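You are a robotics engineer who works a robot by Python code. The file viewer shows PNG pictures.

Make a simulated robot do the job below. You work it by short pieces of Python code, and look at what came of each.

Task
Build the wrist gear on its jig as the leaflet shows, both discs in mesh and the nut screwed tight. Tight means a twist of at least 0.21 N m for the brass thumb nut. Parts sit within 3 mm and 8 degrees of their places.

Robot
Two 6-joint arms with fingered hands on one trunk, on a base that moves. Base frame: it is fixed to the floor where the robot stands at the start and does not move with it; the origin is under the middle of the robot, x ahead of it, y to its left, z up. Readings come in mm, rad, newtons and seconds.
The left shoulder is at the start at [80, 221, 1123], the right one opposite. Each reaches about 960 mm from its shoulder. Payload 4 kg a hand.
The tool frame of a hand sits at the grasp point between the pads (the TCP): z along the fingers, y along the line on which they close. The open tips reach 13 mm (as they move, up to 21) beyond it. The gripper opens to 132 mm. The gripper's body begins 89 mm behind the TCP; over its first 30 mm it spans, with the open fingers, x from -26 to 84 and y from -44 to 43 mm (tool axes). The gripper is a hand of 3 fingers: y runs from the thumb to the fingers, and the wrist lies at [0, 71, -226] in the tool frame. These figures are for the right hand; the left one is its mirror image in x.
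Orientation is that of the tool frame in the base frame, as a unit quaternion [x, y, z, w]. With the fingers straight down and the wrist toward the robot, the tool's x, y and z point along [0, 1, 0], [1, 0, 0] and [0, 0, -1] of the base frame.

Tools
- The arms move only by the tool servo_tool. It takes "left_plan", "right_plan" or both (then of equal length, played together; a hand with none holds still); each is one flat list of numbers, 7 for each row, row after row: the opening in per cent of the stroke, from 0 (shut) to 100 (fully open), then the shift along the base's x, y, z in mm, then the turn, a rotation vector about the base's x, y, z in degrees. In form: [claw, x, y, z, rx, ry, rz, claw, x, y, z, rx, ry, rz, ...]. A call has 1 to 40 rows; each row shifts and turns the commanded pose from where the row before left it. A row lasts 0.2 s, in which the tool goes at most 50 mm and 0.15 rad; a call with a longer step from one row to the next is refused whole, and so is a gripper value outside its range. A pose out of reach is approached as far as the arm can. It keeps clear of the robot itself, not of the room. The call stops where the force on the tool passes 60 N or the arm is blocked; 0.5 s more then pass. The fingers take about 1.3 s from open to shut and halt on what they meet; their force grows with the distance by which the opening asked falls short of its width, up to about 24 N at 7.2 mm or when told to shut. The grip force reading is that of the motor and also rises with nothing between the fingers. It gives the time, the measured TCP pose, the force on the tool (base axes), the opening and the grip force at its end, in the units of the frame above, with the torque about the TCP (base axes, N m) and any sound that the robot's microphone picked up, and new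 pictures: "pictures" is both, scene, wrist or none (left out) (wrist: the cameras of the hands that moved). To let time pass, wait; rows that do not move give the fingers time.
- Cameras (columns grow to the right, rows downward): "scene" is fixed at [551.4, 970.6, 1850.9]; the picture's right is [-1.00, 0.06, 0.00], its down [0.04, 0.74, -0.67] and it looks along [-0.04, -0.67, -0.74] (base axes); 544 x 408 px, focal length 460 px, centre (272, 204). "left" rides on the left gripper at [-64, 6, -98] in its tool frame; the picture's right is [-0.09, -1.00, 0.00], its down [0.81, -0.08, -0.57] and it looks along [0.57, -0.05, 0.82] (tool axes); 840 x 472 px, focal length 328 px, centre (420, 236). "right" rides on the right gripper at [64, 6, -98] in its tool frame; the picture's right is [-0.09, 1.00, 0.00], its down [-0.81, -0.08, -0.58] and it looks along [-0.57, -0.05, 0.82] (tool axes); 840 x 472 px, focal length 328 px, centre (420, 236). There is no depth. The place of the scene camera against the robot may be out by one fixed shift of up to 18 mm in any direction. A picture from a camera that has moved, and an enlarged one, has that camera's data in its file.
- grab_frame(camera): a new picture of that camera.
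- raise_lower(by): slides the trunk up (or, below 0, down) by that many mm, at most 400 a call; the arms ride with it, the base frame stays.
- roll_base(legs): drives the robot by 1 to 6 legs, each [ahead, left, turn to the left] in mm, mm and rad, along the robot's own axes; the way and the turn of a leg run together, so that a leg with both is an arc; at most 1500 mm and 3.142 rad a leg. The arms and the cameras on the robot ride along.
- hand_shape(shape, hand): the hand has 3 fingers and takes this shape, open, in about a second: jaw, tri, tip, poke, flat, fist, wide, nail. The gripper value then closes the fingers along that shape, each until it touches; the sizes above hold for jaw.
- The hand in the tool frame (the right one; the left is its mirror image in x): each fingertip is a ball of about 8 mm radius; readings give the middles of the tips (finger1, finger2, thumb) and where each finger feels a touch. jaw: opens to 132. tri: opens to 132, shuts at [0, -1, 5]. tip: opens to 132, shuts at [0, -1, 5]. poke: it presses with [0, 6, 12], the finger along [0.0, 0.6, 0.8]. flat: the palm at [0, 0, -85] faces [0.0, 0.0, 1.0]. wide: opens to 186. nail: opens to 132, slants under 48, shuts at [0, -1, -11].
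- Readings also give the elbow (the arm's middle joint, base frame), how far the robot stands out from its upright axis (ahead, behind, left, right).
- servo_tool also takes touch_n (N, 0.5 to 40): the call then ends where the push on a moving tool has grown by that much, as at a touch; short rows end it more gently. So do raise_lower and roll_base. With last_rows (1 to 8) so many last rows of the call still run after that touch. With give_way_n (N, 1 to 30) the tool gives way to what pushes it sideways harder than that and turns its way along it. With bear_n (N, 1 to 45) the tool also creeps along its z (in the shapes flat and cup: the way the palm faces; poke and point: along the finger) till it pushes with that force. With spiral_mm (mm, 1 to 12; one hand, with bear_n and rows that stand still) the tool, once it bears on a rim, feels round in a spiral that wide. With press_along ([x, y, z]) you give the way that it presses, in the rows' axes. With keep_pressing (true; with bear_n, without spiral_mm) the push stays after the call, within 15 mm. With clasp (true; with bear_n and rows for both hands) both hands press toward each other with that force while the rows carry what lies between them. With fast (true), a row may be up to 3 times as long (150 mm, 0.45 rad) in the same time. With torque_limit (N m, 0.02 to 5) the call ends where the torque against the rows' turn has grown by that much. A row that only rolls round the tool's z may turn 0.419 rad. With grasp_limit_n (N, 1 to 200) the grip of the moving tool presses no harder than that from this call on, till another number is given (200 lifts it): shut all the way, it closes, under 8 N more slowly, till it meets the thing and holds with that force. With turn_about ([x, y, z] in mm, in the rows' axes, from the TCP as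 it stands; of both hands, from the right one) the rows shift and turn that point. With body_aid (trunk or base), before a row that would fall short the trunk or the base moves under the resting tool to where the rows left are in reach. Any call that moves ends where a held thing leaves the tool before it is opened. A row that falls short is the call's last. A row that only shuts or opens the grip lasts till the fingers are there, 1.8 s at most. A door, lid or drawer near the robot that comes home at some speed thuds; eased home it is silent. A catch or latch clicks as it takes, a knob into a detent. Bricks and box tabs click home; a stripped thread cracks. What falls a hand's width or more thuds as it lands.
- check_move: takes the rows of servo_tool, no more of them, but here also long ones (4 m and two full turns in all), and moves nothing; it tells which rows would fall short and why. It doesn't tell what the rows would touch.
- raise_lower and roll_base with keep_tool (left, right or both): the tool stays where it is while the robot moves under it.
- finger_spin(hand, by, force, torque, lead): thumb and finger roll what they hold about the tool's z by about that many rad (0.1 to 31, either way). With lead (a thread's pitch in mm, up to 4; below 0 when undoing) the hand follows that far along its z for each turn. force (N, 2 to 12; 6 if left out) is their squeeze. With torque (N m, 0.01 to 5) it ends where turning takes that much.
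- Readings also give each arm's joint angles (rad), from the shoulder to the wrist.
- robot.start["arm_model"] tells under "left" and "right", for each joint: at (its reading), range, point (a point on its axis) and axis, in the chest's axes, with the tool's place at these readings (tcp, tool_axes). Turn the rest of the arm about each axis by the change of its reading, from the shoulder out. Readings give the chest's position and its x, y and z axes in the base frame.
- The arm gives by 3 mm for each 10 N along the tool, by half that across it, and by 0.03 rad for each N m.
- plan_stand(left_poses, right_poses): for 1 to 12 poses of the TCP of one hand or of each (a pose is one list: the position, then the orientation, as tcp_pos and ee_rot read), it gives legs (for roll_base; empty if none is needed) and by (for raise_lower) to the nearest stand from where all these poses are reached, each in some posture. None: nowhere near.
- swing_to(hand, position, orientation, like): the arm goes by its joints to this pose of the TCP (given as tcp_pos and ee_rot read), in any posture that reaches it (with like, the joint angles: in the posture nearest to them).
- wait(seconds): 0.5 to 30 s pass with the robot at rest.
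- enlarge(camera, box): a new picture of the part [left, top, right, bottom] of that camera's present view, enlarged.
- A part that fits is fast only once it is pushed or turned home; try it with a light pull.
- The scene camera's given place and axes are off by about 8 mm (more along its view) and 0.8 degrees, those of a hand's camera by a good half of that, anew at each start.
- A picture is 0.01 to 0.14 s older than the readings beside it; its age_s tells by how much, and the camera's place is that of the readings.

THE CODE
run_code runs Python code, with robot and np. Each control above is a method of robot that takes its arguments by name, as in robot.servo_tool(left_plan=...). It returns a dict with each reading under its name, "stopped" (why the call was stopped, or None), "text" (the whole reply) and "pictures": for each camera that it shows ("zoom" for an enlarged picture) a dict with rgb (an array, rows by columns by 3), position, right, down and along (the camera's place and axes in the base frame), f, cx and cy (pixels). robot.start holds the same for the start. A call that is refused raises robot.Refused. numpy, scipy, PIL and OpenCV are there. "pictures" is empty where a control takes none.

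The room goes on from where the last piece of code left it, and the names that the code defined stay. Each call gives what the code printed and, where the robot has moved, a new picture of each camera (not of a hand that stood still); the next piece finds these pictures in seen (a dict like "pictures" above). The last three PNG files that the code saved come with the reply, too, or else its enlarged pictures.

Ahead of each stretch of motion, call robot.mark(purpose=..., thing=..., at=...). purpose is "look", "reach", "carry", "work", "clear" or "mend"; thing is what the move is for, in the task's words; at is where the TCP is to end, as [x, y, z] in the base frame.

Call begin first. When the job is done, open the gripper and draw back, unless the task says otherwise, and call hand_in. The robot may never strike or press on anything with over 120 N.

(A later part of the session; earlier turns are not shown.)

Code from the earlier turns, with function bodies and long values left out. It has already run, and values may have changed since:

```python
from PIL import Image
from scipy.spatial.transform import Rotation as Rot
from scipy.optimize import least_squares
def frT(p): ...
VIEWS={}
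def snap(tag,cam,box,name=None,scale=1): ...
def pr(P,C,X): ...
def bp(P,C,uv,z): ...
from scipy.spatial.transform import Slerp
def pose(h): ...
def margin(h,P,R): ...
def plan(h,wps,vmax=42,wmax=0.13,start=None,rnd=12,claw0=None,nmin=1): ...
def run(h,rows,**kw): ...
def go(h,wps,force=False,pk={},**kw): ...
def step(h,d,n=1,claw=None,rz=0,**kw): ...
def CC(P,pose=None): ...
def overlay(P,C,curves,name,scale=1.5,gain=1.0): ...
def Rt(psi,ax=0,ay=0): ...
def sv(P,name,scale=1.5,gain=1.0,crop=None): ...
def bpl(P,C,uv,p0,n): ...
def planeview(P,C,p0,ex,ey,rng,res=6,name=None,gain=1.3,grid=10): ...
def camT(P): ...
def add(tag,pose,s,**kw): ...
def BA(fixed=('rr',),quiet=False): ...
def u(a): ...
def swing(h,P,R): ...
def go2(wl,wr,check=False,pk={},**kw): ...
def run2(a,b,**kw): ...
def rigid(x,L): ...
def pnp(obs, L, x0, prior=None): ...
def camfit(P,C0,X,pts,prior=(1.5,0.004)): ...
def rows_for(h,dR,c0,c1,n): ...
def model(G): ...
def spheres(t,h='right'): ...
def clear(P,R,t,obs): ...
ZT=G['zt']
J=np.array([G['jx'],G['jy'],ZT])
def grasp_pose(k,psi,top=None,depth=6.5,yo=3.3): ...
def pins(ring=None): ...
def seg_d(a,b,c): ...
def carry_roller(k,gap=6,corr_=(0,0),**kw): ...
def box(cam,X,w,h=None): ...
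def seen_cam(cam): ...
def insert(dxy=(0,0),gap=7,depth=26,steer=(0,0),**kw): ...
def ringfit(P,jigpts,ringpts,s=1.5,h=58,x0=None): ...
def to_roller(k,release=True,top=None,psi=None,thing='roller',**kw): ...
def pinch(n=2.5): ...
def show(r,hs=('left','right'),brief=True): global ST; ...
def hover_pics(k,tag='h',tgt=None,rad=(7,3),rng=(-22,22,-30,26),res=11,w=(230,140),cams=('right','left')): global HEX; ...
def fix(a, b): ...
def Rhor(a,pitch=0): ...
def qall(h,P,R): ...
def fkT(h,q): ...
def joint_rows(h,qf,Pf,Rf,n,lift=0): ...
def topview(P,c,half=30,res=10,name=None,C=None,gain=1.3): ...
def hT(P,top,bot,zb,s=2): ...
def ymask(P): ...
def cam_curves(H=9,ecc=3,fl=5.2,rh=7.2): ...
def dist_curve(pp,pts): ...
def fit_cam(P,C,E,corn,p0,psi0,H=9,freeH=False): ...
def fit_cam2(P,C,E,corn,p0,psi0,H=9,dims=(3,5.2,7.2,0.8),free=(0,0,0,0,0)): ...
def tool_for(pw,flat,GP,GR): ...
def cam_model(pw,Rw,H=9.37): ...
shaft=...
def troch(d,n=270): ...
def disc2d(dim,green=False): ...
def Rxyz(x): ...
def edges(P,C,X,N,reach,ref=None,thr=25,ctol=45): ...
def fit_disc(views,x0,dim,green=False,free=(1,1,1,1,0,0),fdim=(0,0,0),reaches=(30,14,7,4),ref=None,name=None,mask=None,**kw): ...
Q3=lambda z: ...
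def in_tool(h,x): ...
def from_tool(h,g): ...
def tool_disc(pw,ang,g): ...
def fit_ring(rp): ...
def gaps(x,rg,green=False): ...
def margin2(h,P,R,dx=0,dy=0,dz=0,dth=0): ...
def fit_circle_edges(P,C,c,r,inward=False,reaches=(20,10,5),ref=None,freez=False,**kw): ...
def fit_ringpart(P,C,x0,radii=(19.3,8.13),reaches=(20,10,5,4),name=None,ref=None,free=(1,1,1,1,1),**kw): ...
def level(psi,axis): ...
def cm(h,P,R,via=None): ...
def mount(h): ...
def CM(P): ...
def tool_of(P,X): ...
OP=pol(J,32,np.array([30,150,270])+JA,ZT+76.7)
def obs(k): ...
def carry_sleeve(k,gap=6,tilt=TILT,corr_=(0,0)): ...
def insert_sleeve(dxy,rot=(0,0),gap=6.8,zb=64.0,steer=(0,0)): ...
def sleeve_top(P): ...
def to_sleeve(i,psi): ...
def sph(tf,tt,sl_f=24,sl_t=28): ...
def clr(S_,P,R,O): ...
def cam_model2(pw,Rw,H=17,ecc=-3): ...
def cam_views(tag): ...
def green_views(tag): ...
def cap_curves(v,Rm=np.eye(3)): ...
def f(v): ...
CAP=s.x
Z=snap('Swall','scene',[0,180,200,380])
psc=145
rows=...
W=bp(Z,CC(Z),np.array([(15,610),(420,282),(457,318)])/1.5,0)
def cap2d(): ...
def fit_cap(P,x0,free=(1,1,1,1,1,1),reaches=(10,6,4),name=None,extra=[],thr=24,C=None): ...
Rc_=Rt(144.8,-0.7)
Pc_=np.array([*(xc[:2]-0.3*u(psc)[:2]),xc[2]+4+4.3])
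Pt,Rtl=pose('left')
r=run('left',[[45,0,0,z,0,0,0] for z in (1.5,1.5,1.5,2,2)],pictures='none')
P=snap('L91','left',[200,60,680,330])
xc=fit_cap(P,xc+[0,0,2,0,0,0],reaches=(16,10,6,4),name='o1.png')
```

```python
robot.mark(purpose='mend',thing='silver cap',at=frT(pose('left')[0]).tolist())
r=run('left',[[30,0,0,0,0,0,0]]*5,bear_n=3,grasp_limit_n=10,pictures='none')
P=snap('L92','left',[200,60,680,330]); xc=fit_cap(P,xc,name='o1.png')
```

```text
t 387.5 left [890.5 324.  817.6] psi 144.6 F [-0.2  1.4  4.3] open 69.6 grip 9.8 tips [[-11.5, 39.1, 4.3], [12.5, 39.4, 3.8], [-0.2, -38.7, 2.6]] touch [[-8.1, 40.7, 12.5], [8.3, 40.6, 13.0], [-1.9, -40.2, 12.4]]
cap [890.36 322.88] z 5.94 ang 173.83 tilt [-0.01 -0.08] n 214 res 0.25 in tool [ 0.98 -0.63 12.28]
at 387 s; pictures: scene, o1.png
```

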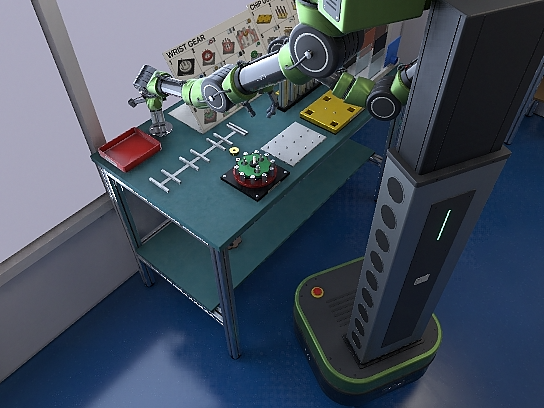

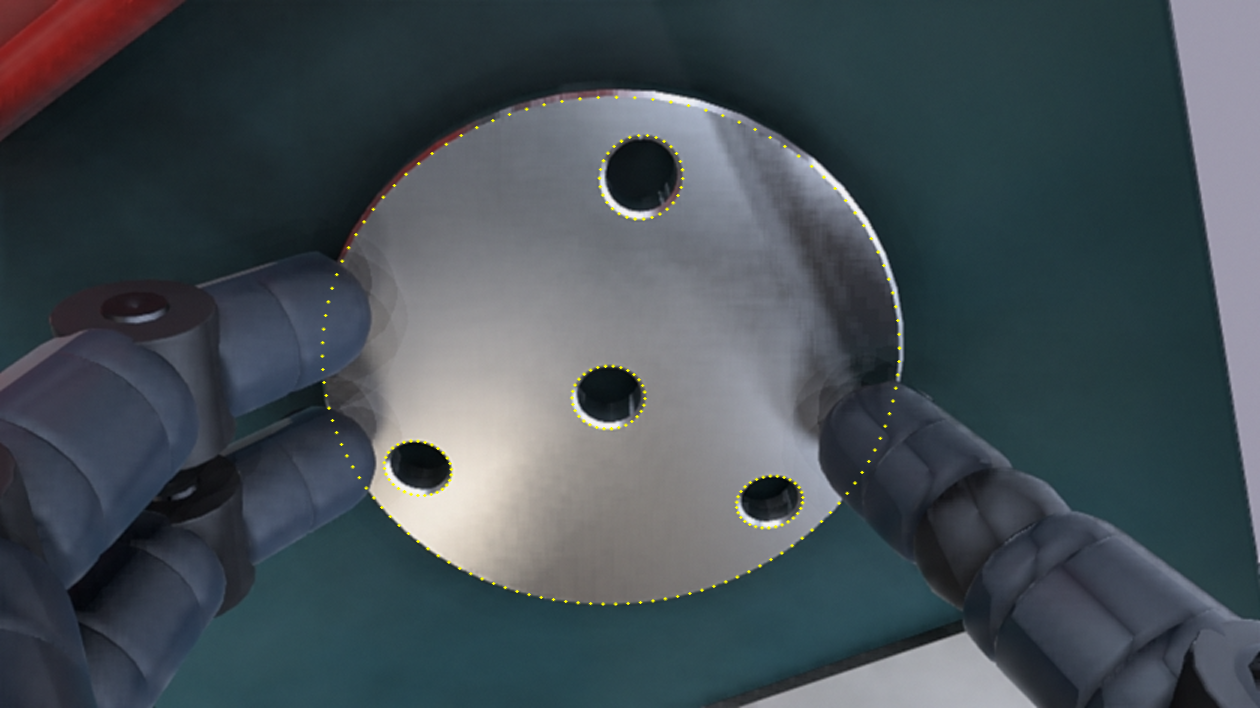

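```python
r=run('left',[[30,0,0,z,0,0,0] for z in (1,1.2,1.4,1.4,1.4)],pictures='none')
P=snap('L93','left',[200,60,680,330]); xc=fit_cap(P,xc+[0,0,2,0,0,0],reaches=(16,10,6,4),name='o1.png')
```

```text
t 389.5 left [888.8 324.2 822.6] psi 144.8 F [ 0.8  0.5 -0.7] open 69.6 grip 10.3 tips [[-11.5, 39.1, 4.3], [12.5, 39.4, 3.8], [-0.2, -38.7, 2.6]] touch [[-7.7, 39.9, 12.9], [8.6, 41.2, 12.6], [-2.9, -42.3, 11.5]]
cap [888.72 323.04] z 10.7 ang 174.17 tilt [0.11 0.46] n 214 res 0.26 in tool [ 0.92 -0.73 12.53]
at 389 s; pictures: scene, left, o1.png
```

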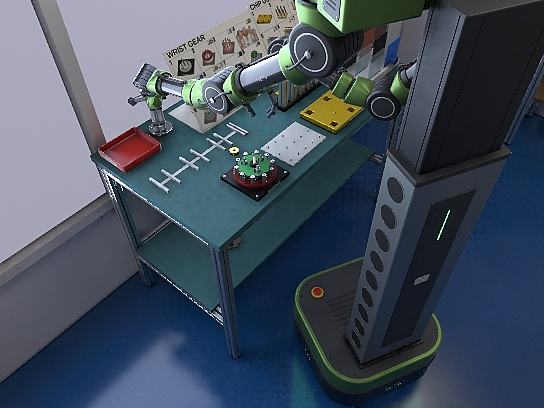

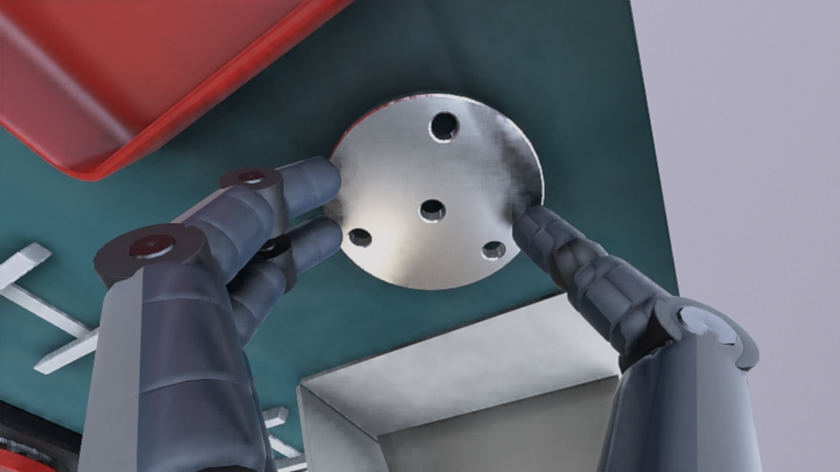

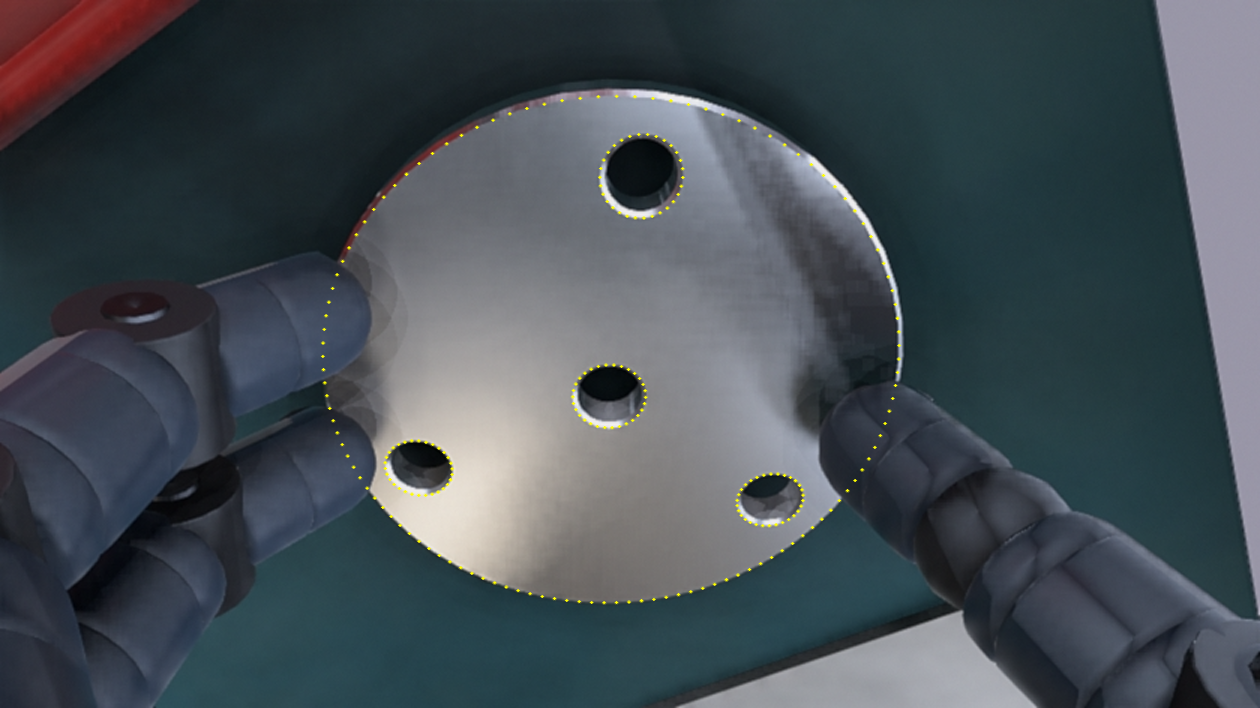

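```python
GC=in_tool('left',xc); a0=xc[3]-144.8
def capw(X,Y,bottom,psi): return tool_disc([X,Y,ZT+bottom+6.4],psi+a0,GC)
wps=[(*capw(832,326,5.5,134),30,7),(*capw(778,335,10.5,117),30,7),(*capw(745,352,12.3,105),30,7),(*capw(699,363.5,12,95),30,6)]
rows,m=plan('left',wps,wmax=0.04); t_=robot.check_move(left_plan=rows.ravel().tolist())['text']; print(len(rows),m,t_[:100]); assert m>0.02 and t_.startswith('every')
robot.mark(purpose='mend',thing='silver cap',at=frT(wps[-1][0]-[0,0,3]).tolist())
r=run('left',rows)
P=snap('L94','left',[170,30,710,333]); xc=fit_cap(P,from_tool('left',GC),reaches=(16,10,6,4),name='o1.png')
```

```text
31 0.224273326637223 every row is in reach
left fingertips at the last pose, as now bent (base frame): [[792.0, -193.0, 8
t 397.0 left [699.4 362.9 830.2] psi 95.4 F [-0.5 -0.5  0. ] open 69.6 grip 9.7 tips [[-11.5, 39.1, 4.3], [12.5, 39.4, 3.8], [-0.2, -38.7, 2.6]] touch [[-7.7, 39.8, 13.3], [7.1, 40.6, 13.7], [-2.4, -42.1, 12.3]]
cap [698.55 362.03] z 18.26 ang 124.75 tilt [-0.03 -0.25] n 215 res 0.34 in tool [ 0.94 -0.82 12.57]
at 397 s; pictures: scene, left, o1.png
```

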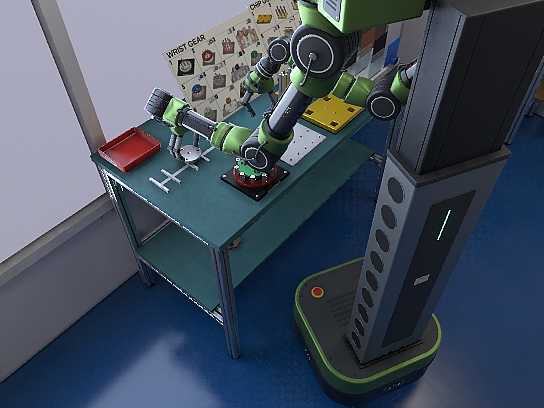

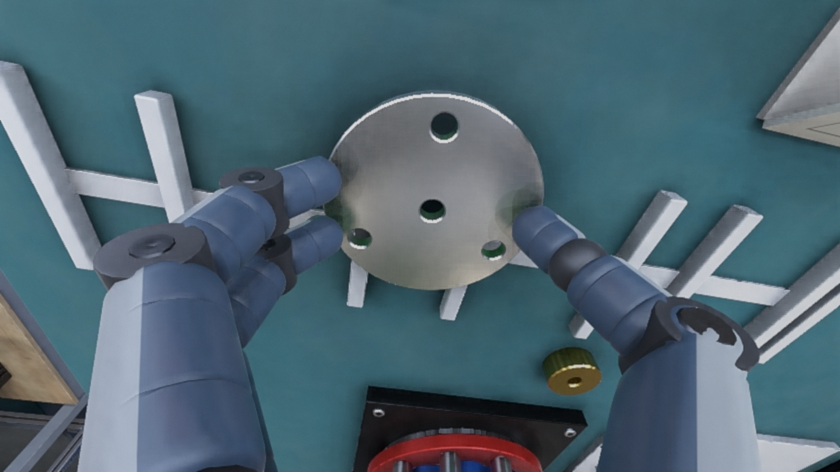

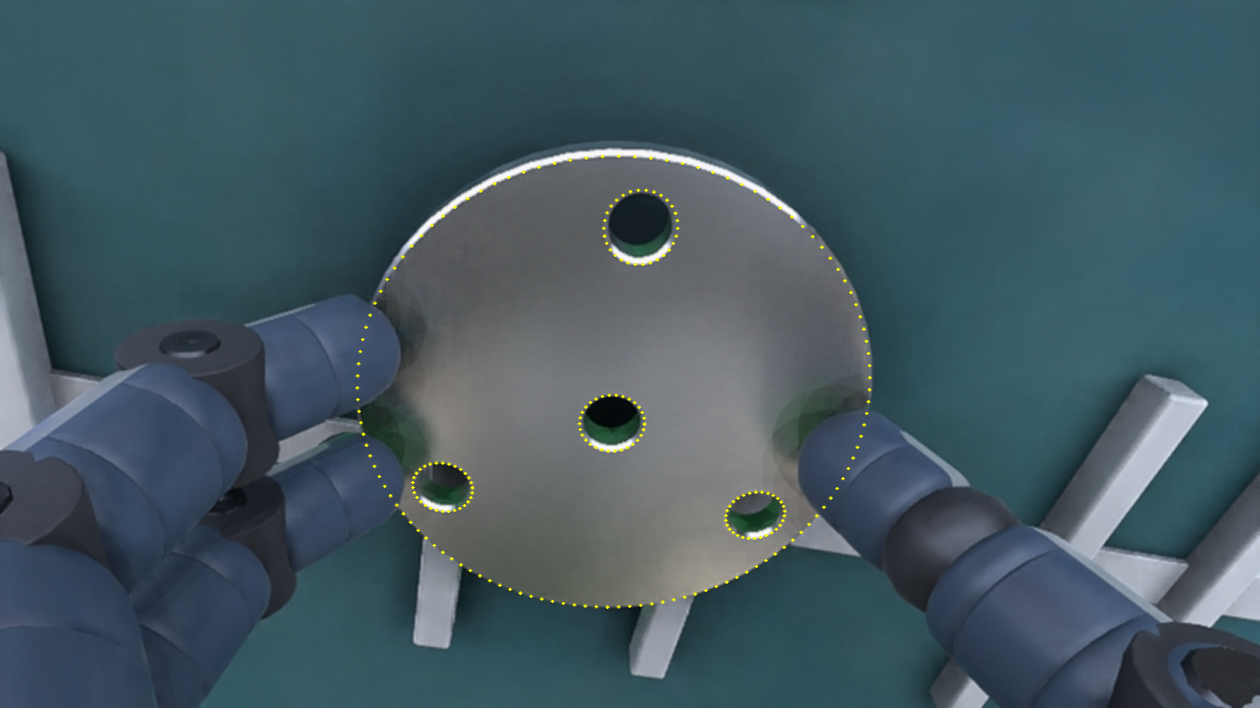

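```python
for ps in (112,116,120.6): print(ps,cm('left',np.array([J[0],J[1],ZT+72]),Rt(ps),[(np.array([620,330,ZT+100]),Rt(105))])[:110])
r=run('left',[[30,0,0,-1.6,0,0,0],[30,0,0,-1.4,0,0,0]],pictures='none')
r=run('left',[[68,0,0,0,0,0,0]],pictures='none')
P=snap('L95','left',[170,30,710,333]); xc=fit_cap(P,xc-[0,0,3,0,0,0],name='o1.png')
```

```text
112 every row is in reach
116 every row is in reach
120.6 every row is in reach
t 397.9 left [699.5 364.6 827.9] psi 95.4 F [-0.2 -0.3 -0.4] open 69.6 grip 10.1 tips [[-11.5, 39.1, 4.3], [12.5, 39.4, 3.8], [-0.2, -38.7, 2.6]] touch [[-8.1, 40.1, 12.7], [7.2, 41.0, 13.0], [-3.6, -41.8, 12.2]]
t 399.3 left [699.3 364.5 827.5] psi 95.4 F [-0.3 -0.4 -0.6] open 91.7 grip 0.1
cap [698.68 363.6 ] z 15.03 ang 124.88 tilt [ 0.1  -0.28] n 235 res 0.28 in tool [ 0.79 -0.89 13.1 ]
at 399 s; pictures: scene, left, o1.png
```

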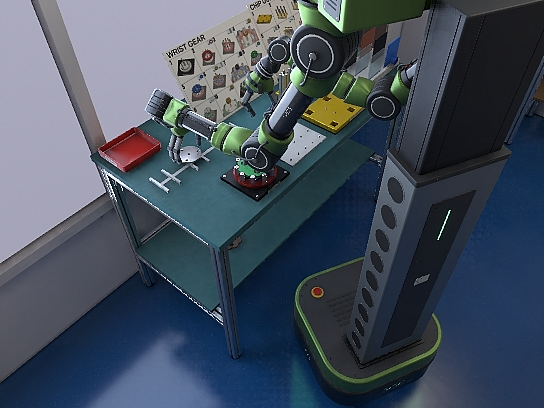

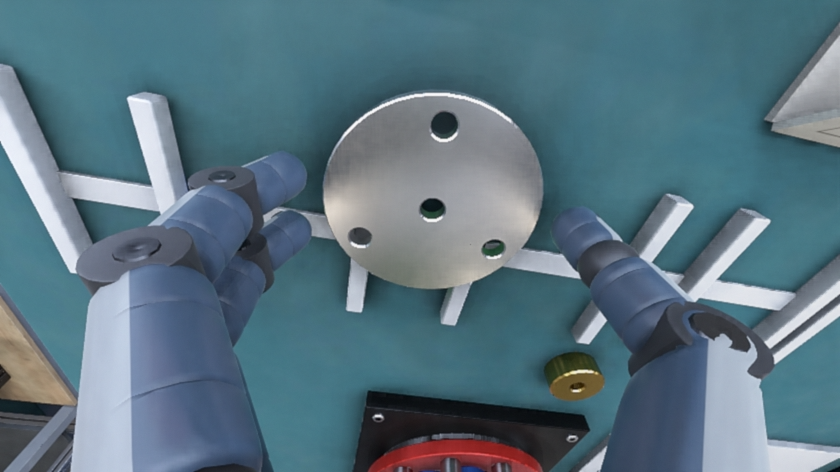

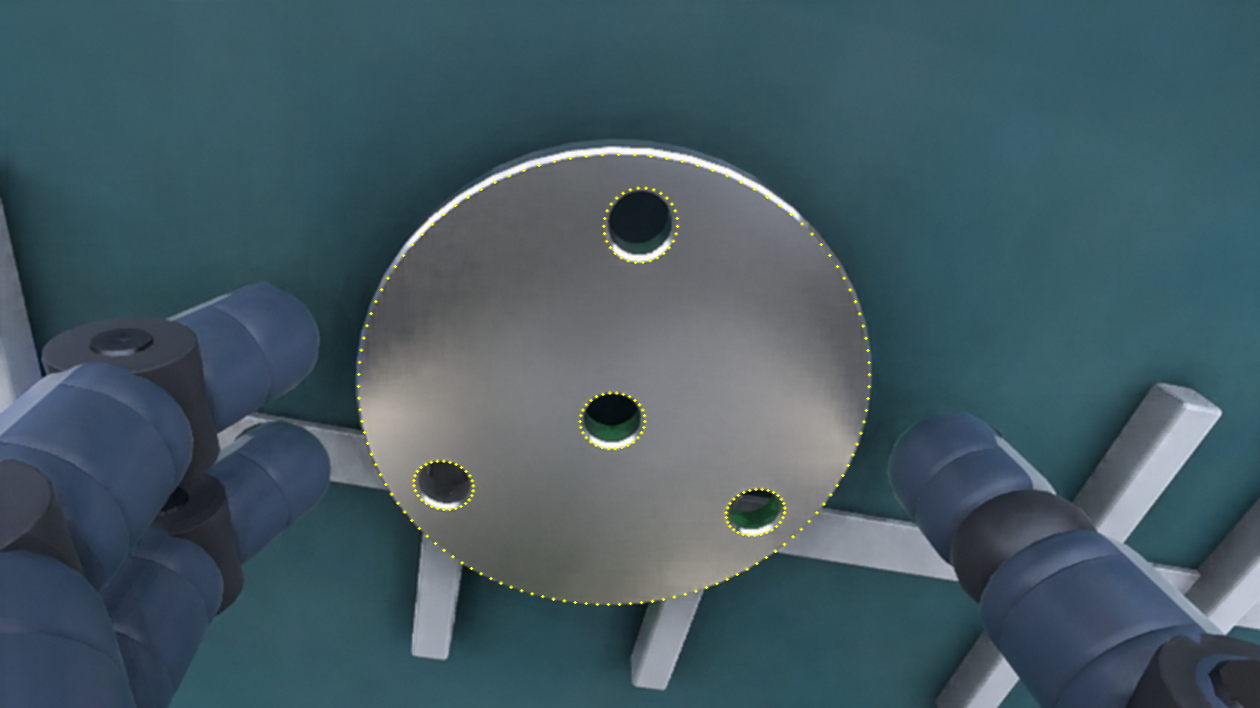

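```python
p,R=pose('left'); d=(xc[:3]-0.3*u(95.4)-p)*[1,1,0]
robot.mark(purpose='reach',thing='silver cap',at=frT(p+d-[0,0,10.6]).tolist())
r=run('left',[[68,*frT(d-[0,0,4]),0,0,0],[68,0,0,-4,0,0,0],[68,0,0,-2.6,0,0,0]],touch_n=3,pictures='none')
r=run('left',[[40,0,0,0,0,0,0]],grasp_limit_n=12,pictures='none')
P=snap('L96','left',[170,30,710,333]); xc=fit_cap(P,xc)
robot.mark(purpose='carry',thing='silver cap',at=frT([J[0],J[1],ZT+74]).tolist())
r=run('left',[[40,0,0,z,0,0,0] for z in (3,6,9)])
P=snap('L97','left',[170,30,710,333]); xc=fit_cap(P,xc+[0,0,18,0,0,0],reaches=(16,10,6,4),name='o1.png')
```

```text
t 400.3 left [699.7 362.3 817.5] psi 95.4 F [ 0.1 -0.9 -0.2] open 90.5 grip 0.0
t 401.2 left [699.5 362.8 817.3] psi 95.4 F [-0.3  0.6 -0.3] open 73.0 grip 12.0 tips [[-12.2, 48.1, 3.9], [11.3, 48.2, 5.3], [0.4, -45.4, 1.0]] touch [[-10.4, 42.2, 5.0], [9.7, 42.5, 5.0], [0.1, -38.6, 1.7]]
cap [699.04 364.9 ] z 16.39 ang 124.92 tilt [-1.87 -0.15] n 232 res 0.31 in tool [0.26 2.16 1.54]
t 402.4 left [699.1 361.6 833.3] psi 95.4 F [ 0.4  0.3 -2.1] open 72.9 grip 11.9 tips [[-12.1, 46.7, 5.4], [12.1, 47.1, 4.0], [0.6, -46.0, 0.9]] touch [[-9.8, 41.2, 4.7], [10.2, 42.3, 5.2], [0.0, -39.9, 2.2]]
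cap [698.68 363.06] z 32.08 ang 124.91 tilt [-1.8  -0.35] n 232 res 0.28 in tool [0.3  1.51 1.85]
at 402 s; pictures: scene, left, o1.png
```

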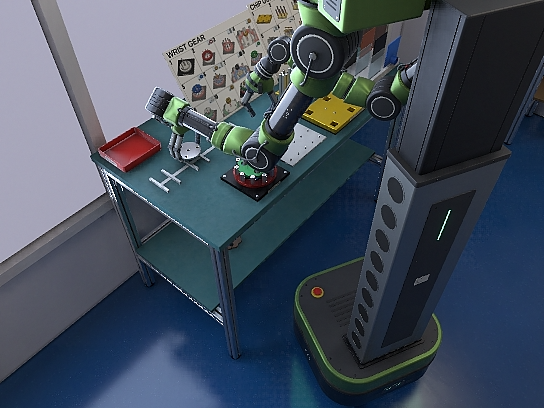

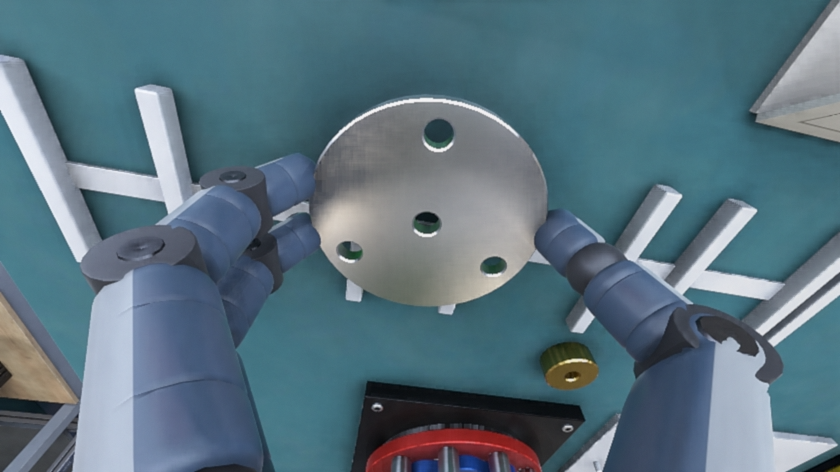

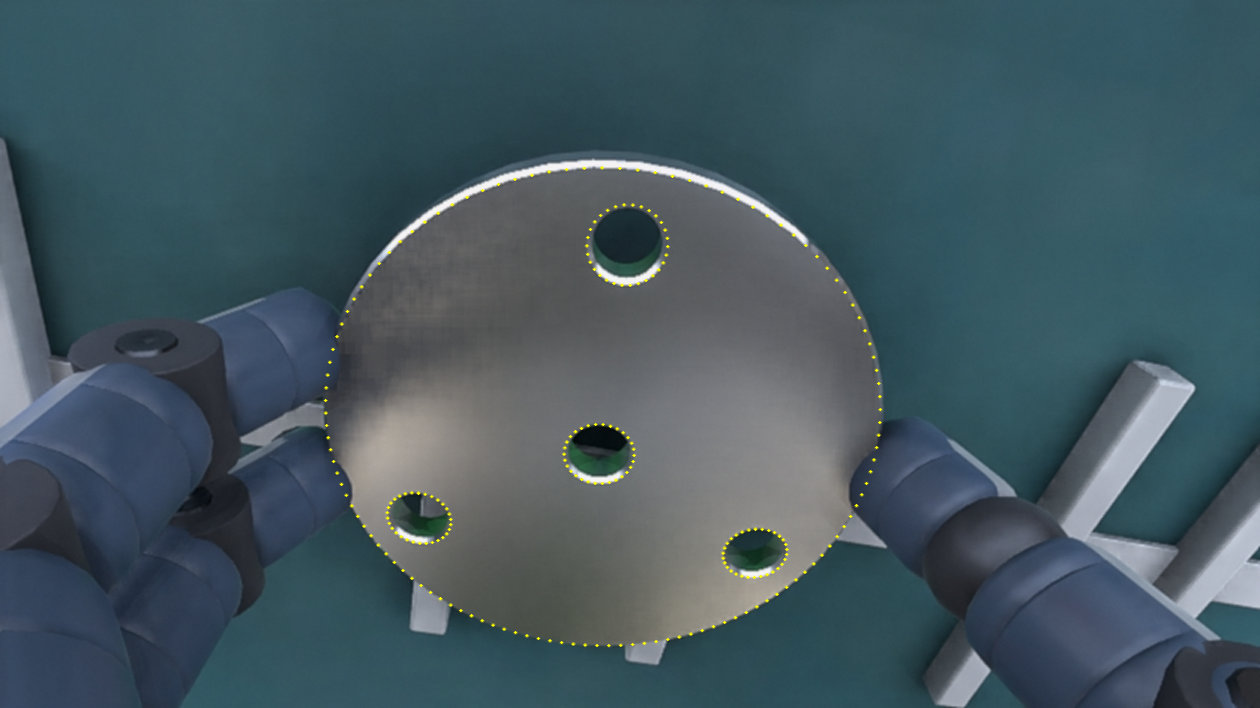

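```python
print(xc, pose('left'), pose('right'))
```

```text
[698.68 363.06 831.45 124.91  -0.03  -0.01] (array([699.11, 361.57, 833.3 ]), array([[-1.  , -0.09,  0.  ],
       [-0.09,  1.  ,  0.  ],
       [-0.  ,  0.  , -1.  ]])) (array([570.99, 133.31, 912.9 ]), array([[ 0.67, -0.74, -0.01],
       [-0.74, -0.67, -0.  ],
       [-0.  ,  0.01, -1.  ]]))
at 402 s; pictures: none, as the robot has not moved
```

```python
Z=snap('Lcap_now','left',[170,30,710,333])
xc=fit_cap(Z,xc,name='a.png')
GC=in_tool('left',xc)
print(GC)
Pg,Rg=tool_disc([J[0],J[1],ZT+110],149.6,GC)
print(Pg,Rg, np.degrees(np.arctan2(Rg[1,1],Rg[0,1])))
snap('Rjig_now','right',box('right',np.r_[J[:2],ZT+55],200),'b.png')
r=robot.grab_frame(camera='scene'); Image.fromarray(r['pictures']['scene']['rgb']).resize((1088,816),Image.LANCZOS).save('c.png')
print(OP, J)
```

```text
cap [698.69 363.06] z 32.1 ang 124.94 tilt [-1.81 -0.41] n 232 res 0.26 in tool [0.28 1.51 1.83]
(array([0.28, 1.51, 1.83]), array([[ 0.49,  0.87,  0.  ],
       [ 0.87, -0.49,  0.03],
       [ 0.03, -0.02, -1.  ]]))
[463.86 293.52 911.14] [[-0.87 -0.5  -0.02]
 [-0.5   0.87  0.03]
 [ 0.    0.03 -1.  ]] 120.04025050927737
[[490.65 310.55 876.07]
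 [435.23 310.94 876.07]
 [462.6  262.74 876.07]] [462.83 294.74 799.37]
at 402 s; pictures: a.png, b.png, c.png
```

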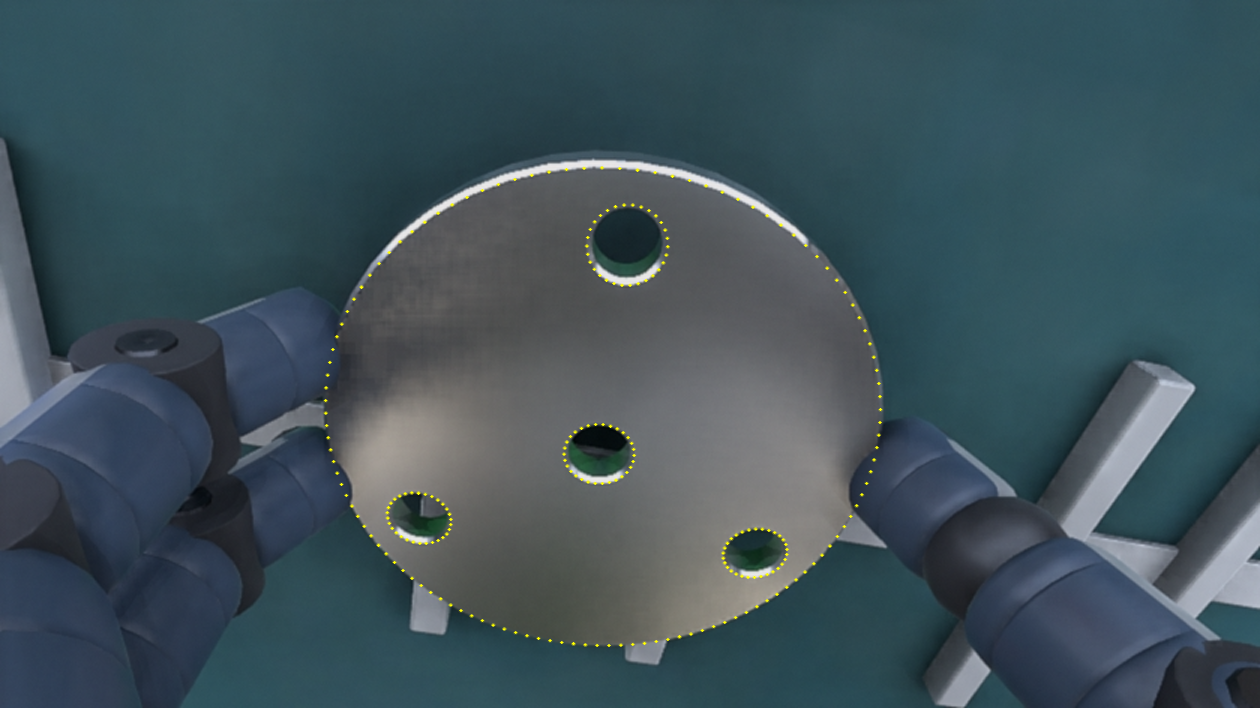

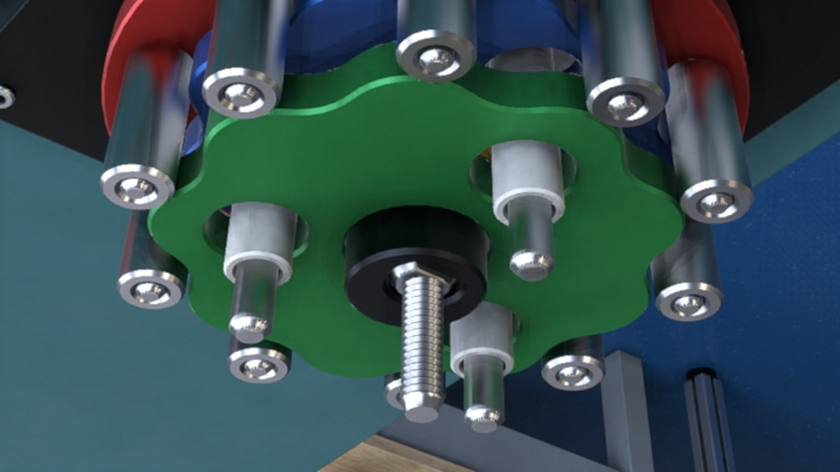

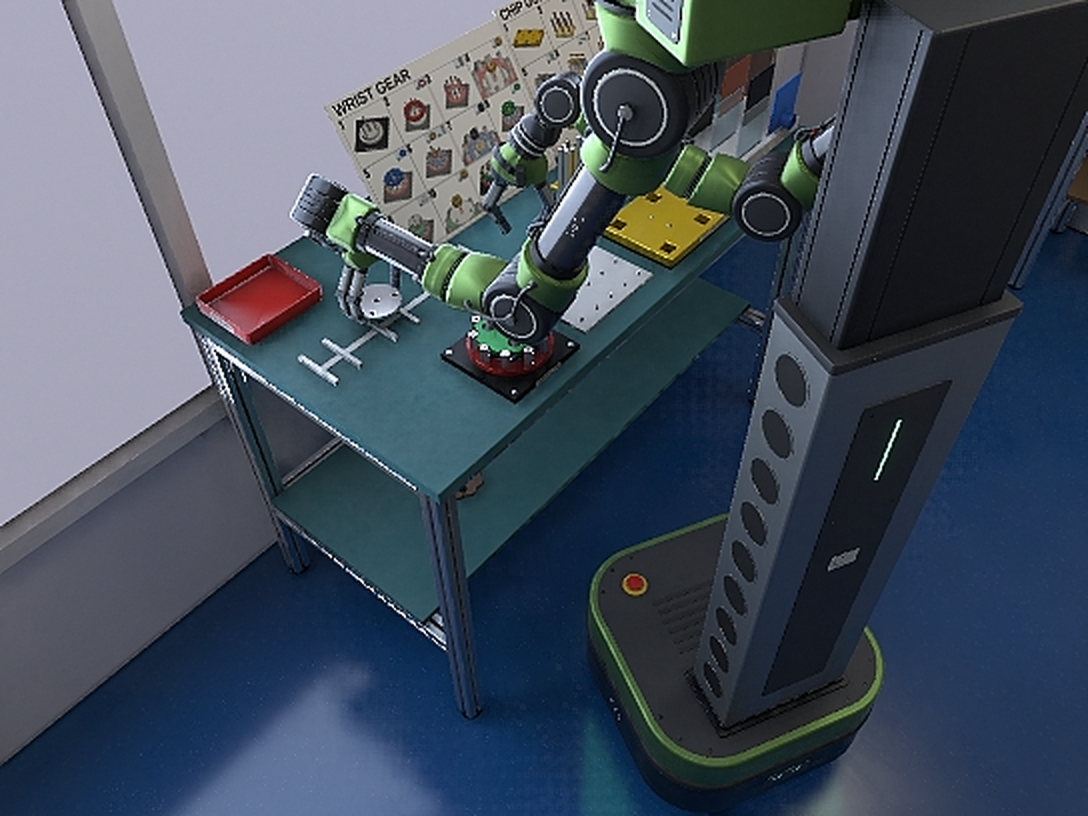

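```python
Pg,Rg=tool_disc([J[0],J[1],ZT+101],149.6,GC)
P0,R0=pose('left')
Rm=Slerp([0,1],Rot.from_matrix([R0,Rg]))([0.15,0.6]).as_matrix()
w1=np.array([680,356,ZT+75]); w2=np.array([585,328,ZT+113]); w3=Pg+[12,4,11]
t=cm('left',Pg,Rg,via=[(w1,Rm[0]),(w2,Rm[1]),(w3,Rg)]); print(t); assert t.startswith('every')
robot.mark(purpose='carry',thing='cap',at=frT(Pg).tolist())
r=go('left',[(w1,Rm[0],None,16),(w2,Rm[1],None,26),(w3,Rg,None,26),(Pg,Rg,None,8)])
show(r)
Z=snap('Lcap_h','left',[170,30,710,333])
xc=fit_cap(Z,from_tool('left',GC),name='a.png',extra=shaft if isinstance(shaft,list) else [])
print(in_tool('left',xc)[0],GC[0])
snap('Rcap_h','right',box('right',np.r_[J[:2],ZT+75],200),'b.png',1.5)
```

```text
every row is in reach
t 405.8 left [462.7 295.  904.4] psi 120.0 F [-0.6  0.2 -0.3] open 72.9 grip 12.7 tips [[-12.1, 46.7, 5.4], [12.1, 47.1, 4.0], [0.6, -46.0, 0.9]] touch [[-10.2, 42.2, 4.8], [9.7, 42.0, 5.0], [-0.5, -39.2, 2.1]]
t 405.8 left [462.7 295.  904.4] psi 120.0 F [-0.6  0.2 -0.3] open 72.9 grip 12.7 tips [[-12.1, 46.7, 5.4], [12.1, 47.1, 4.0], [0.6, -46.0, 0.9]] touch [[-10.2, 42.2, 4.8], [9.7, 42.0, 5.0], [-0.5, -39.2, 2.1]]
t 405.8 right [571.  133.3 913. ] psi 222.3 F [ 0.8 -0.4 -0.2] open 34.5 grip 0.0
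cap [461.63 296.25] z 103.06 ang 149.52 tilt [-0.09  0.32] n 223 res 0.26 in tool [0.3  1.5  2.02]
[0.3  1.5  2.02] [0.28 1.51 1.83]
at 406 s; pictures: scene, left, a.png, b.png
```

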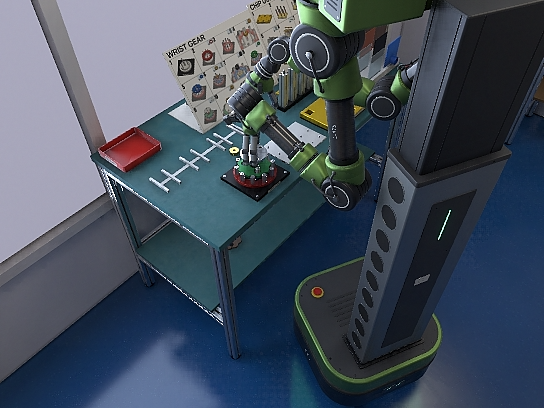

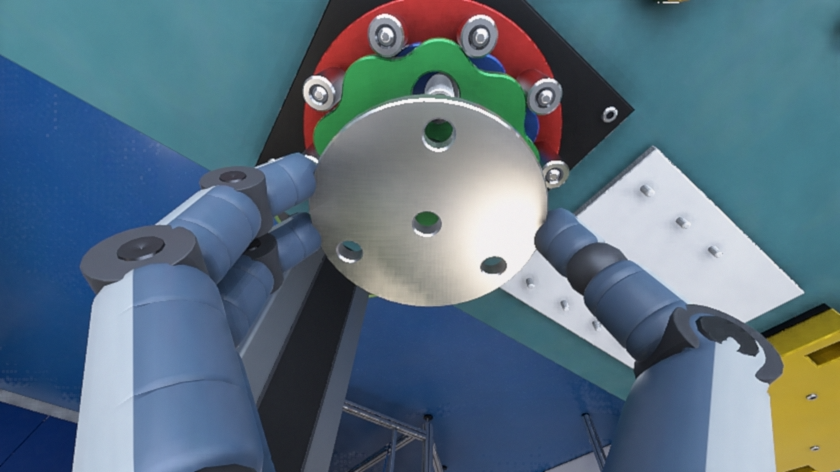

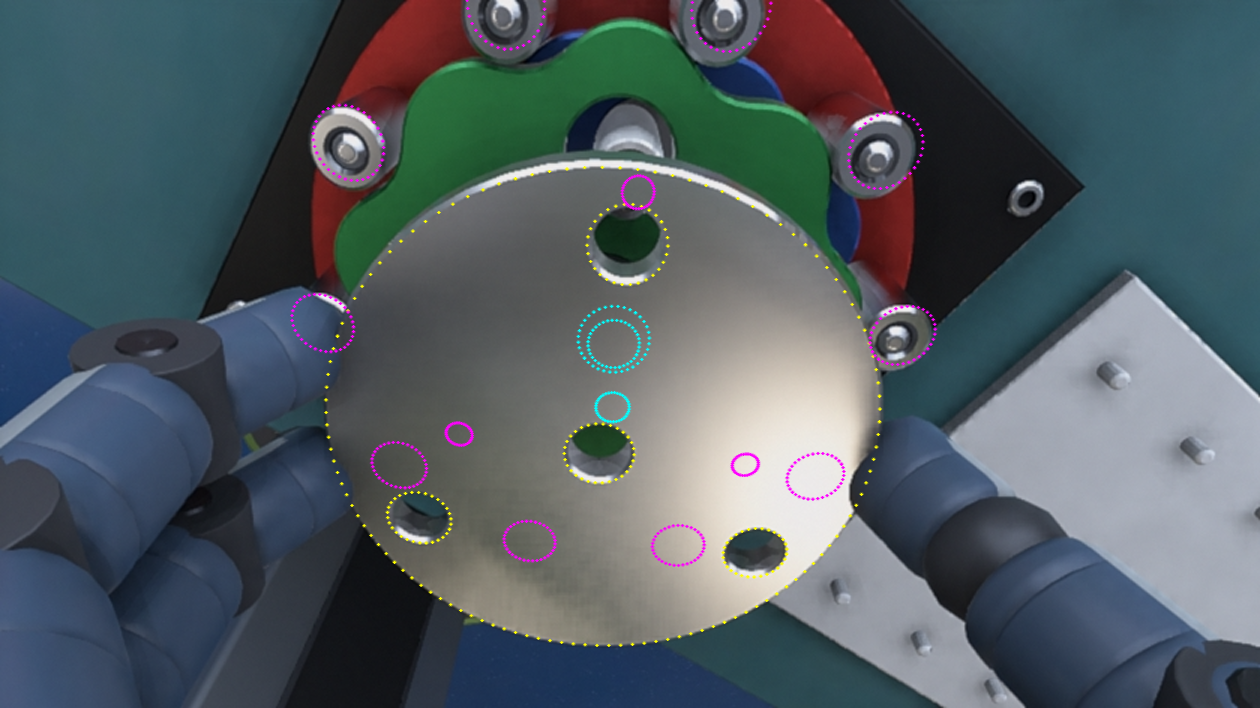

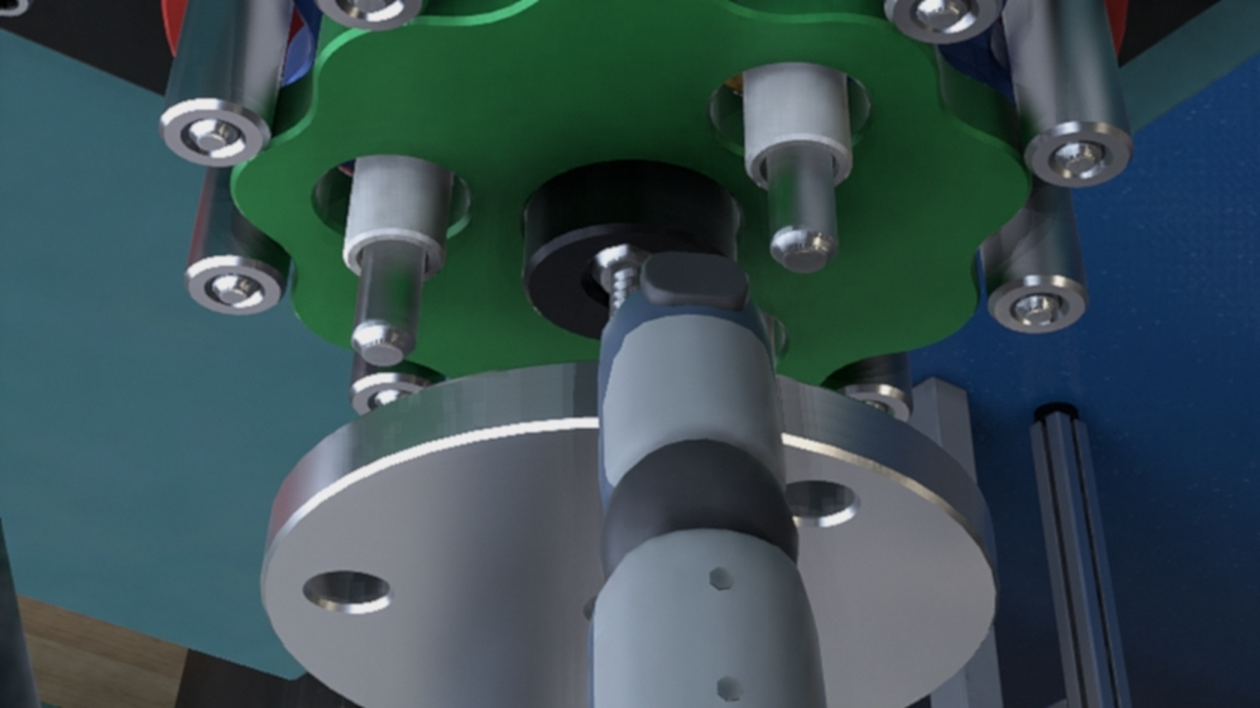

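```python
print([np.shape(s) for s in shaft])
s=shaft[1]; print(np.unique(np.round(s[:,2]-ZT,1)))
rr=np.linalg.norm(s[:,:2]-J[:2],axis=1); 
for z in np.unique(np.round(s[:,2]-ZT,1)):
    m=abs(s[:,2]-ZT-z)<.1; print(z,rr[m].min(),rr[m].max())
Z=snap('Lcap_h2','left',[250,0,620,208],'a.png',1.5)
Z2=snap('Rcap_h2','right',box('right',np.r_[J[:2],ZT+85],230))
xr=fit_cap(Z2,xc,free=(1,1,0,1,0,0),name='b.png',extra=shaft)
```

```text
[(108, 3), (468, 3)]
[58.  76.7]
58.0 50.69146782303011 65.30881309048331
76.7 29.500066086148593 34.499943491444505
cap [459.08 299.54] z 103.06 ang 150.93 tilt [-0.09  0.32] n 126 res 1.93 in tool [-198.23  -29.22   10.95]
at 406 s; pictures: a.png, b.png
```

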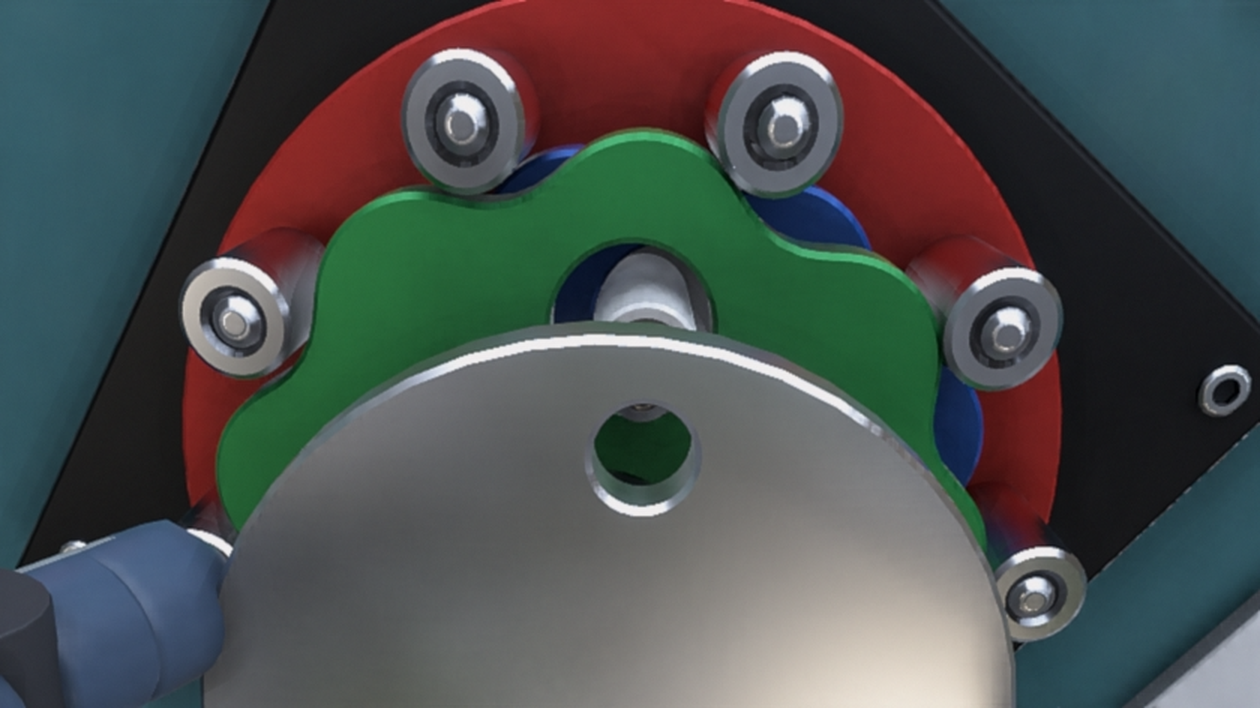

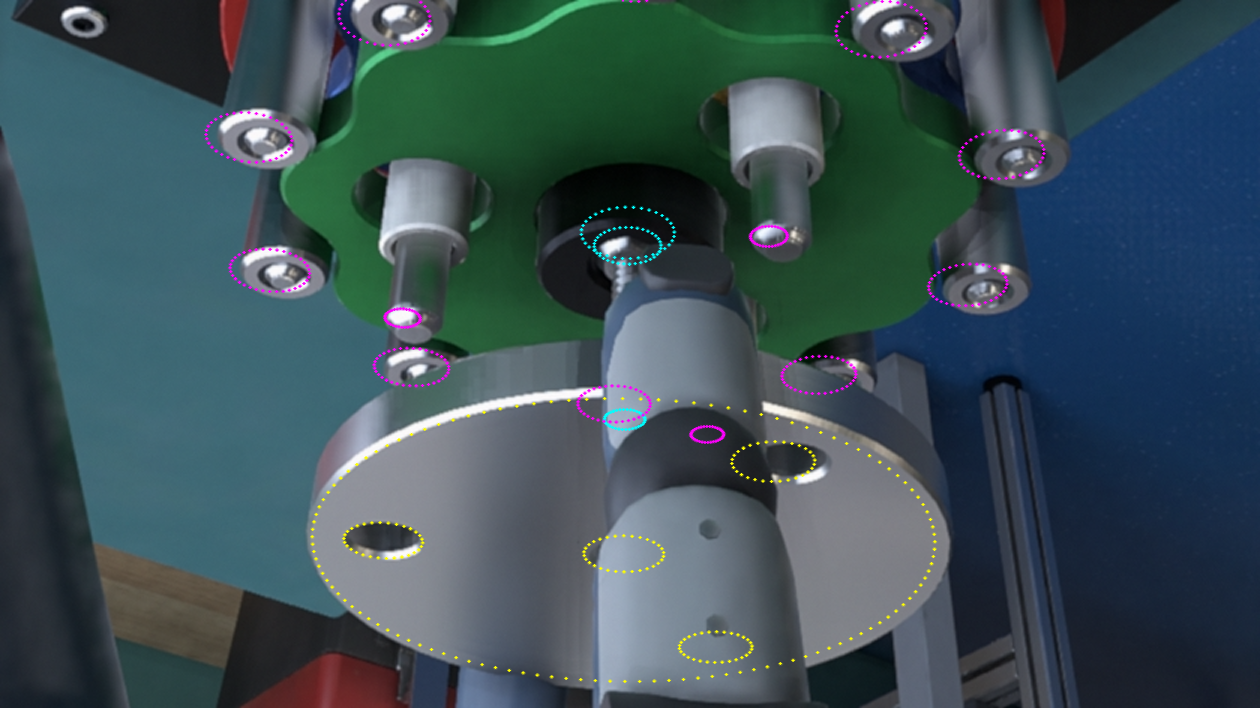

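```python
PP=pins(); print(np.round(PP-[0,0,ZT],1))
Z=VIEWS['Lcap_h2']; C=CM(Z)
uv=np.array([(462,125),(785,131),(234,321),(1007,337),(1034,601)])/1.5
pp=pr(Z,C,PP); idx=[np.argmin(np.linalg.norm(pp-q,axis=1)) for q in uv]; print(idx)
for q,i in zip(uv,idx): print((bp(Z,C,q,PP[i,2])-PP[i]).round(2))
def f(v):
    R=Rot.from_euler('z',v[3],degrees=True).as_matrix()
    return (pr(Z,C,(PP[idx]-J)@R.T+J+v[:3])-uv).ravel()
s=least_squares(f,[0,0,0,0]); print(s.x.round(2),np.abs(s.fun).max())
s=least_squares(lambda v:f([v[0],v[1],0,v[2]]),[0,0,0]); print(s.x.round(2),np.abs(s.fun).max())
# right camera: pin tops and cap holes
Z2=VIEWS['Rcap_h2']; C2=CM(Z2)
uvp=np.array([(418,333),(782,251)])/1.5
for q in uvp: print('pin',bp(Z2,C2,q,ZT+76.7).round(2))
print(OP)
for q in np.array([(384,541),(790,463)])/1.5: print('hole',bp(Z2,C2,q,ZT+103).round(2))
```

```text
[[518.1 311.5  58. ]
 [497.6 340.9  58. ]
 [463.7 352.7  58. ]
 [429.4 342.4  58. ]
 [407.8 313.8  58. ]
 [407.  278.   58. ]
 [427.5 248.5  58. ]
 [461.3 236.8  58. ]
 [495.6 247.1  58. ]
 [517.3 275.7  58. ]]
[np.int64(1), np.int64(0), np.int64(2), np.int64(9), np.int64(8)]
[[-1.51  0.8   0.  ]]
[[-1.79  0.99  0.  ]]
[[-1.21  0.87  0.  ]]
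[[-1.65  1.33  0.  ]]
[[-1.27  1.33  0.  ]]
[-1.62  0.88 -0.95  0.03] 1.1335781024612288
[-1.55  0.99  0.03] 1.7932513503868108
pin [[486.7  312.65 876.07]]
pin [[458.88 264.46 876.07]]
[[490.65 310.55 876.07]
 [435.23 310.94 876.07]
 [462.6  262.74 876.07]]
hole [[486.54 315.77 902.37]]
hole [[457.56 266.71 902.37]]
at 406 s; pictures: none, as the robot has not moved
```

```python
P0,R0=pose('left')
P1=P0+[-0.5,-0.6,-4]; P2=P0+[-0.5,-0.6,-32.5]
t=cm('left',P2,R0,via=[(P1,R0)]); print(t); assert t.startswith('every')
robot.mark(purpose='carry',thing='cap',at=frT(P2).tolist())
r=go('left',[(P1,None,None,4),(P2,None,None,3.5)],touch_n=3.5)
print(r['stopped'])
Z=snap('Lcap_d','left',[170,30,710,333])
xc=fit_cap(Z,from_tool('left',GC),name='a.png')
snap('Rcap_d','right',box('right',np.r_[J[:2],ZT+70],200),'b.png',1.5)
```

```text
every row is in reach
t 408.8 left [463.7 293.  872.5] psi 120.0 F [-2.2  1.1  1.4] open 72.9 grip 12.3 tips [[-12.1, 46.7, 5.4], [12.1, 47.1, 4.0], [0.6, -46.0, 0.9]] touch [[-9.6, 41.6, 5.4], [10.0, 41.2, 5.5], [-0.4, -40.3, 2.7]]
None
cap [462.54 294.24] z 71.33 ang 149.63 tilt [0.02 0.02] n 210 res 0.29 in tool [0.35 1.62 1.86]
at 409 s; pictures: scene, left, a.png, b.png
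```

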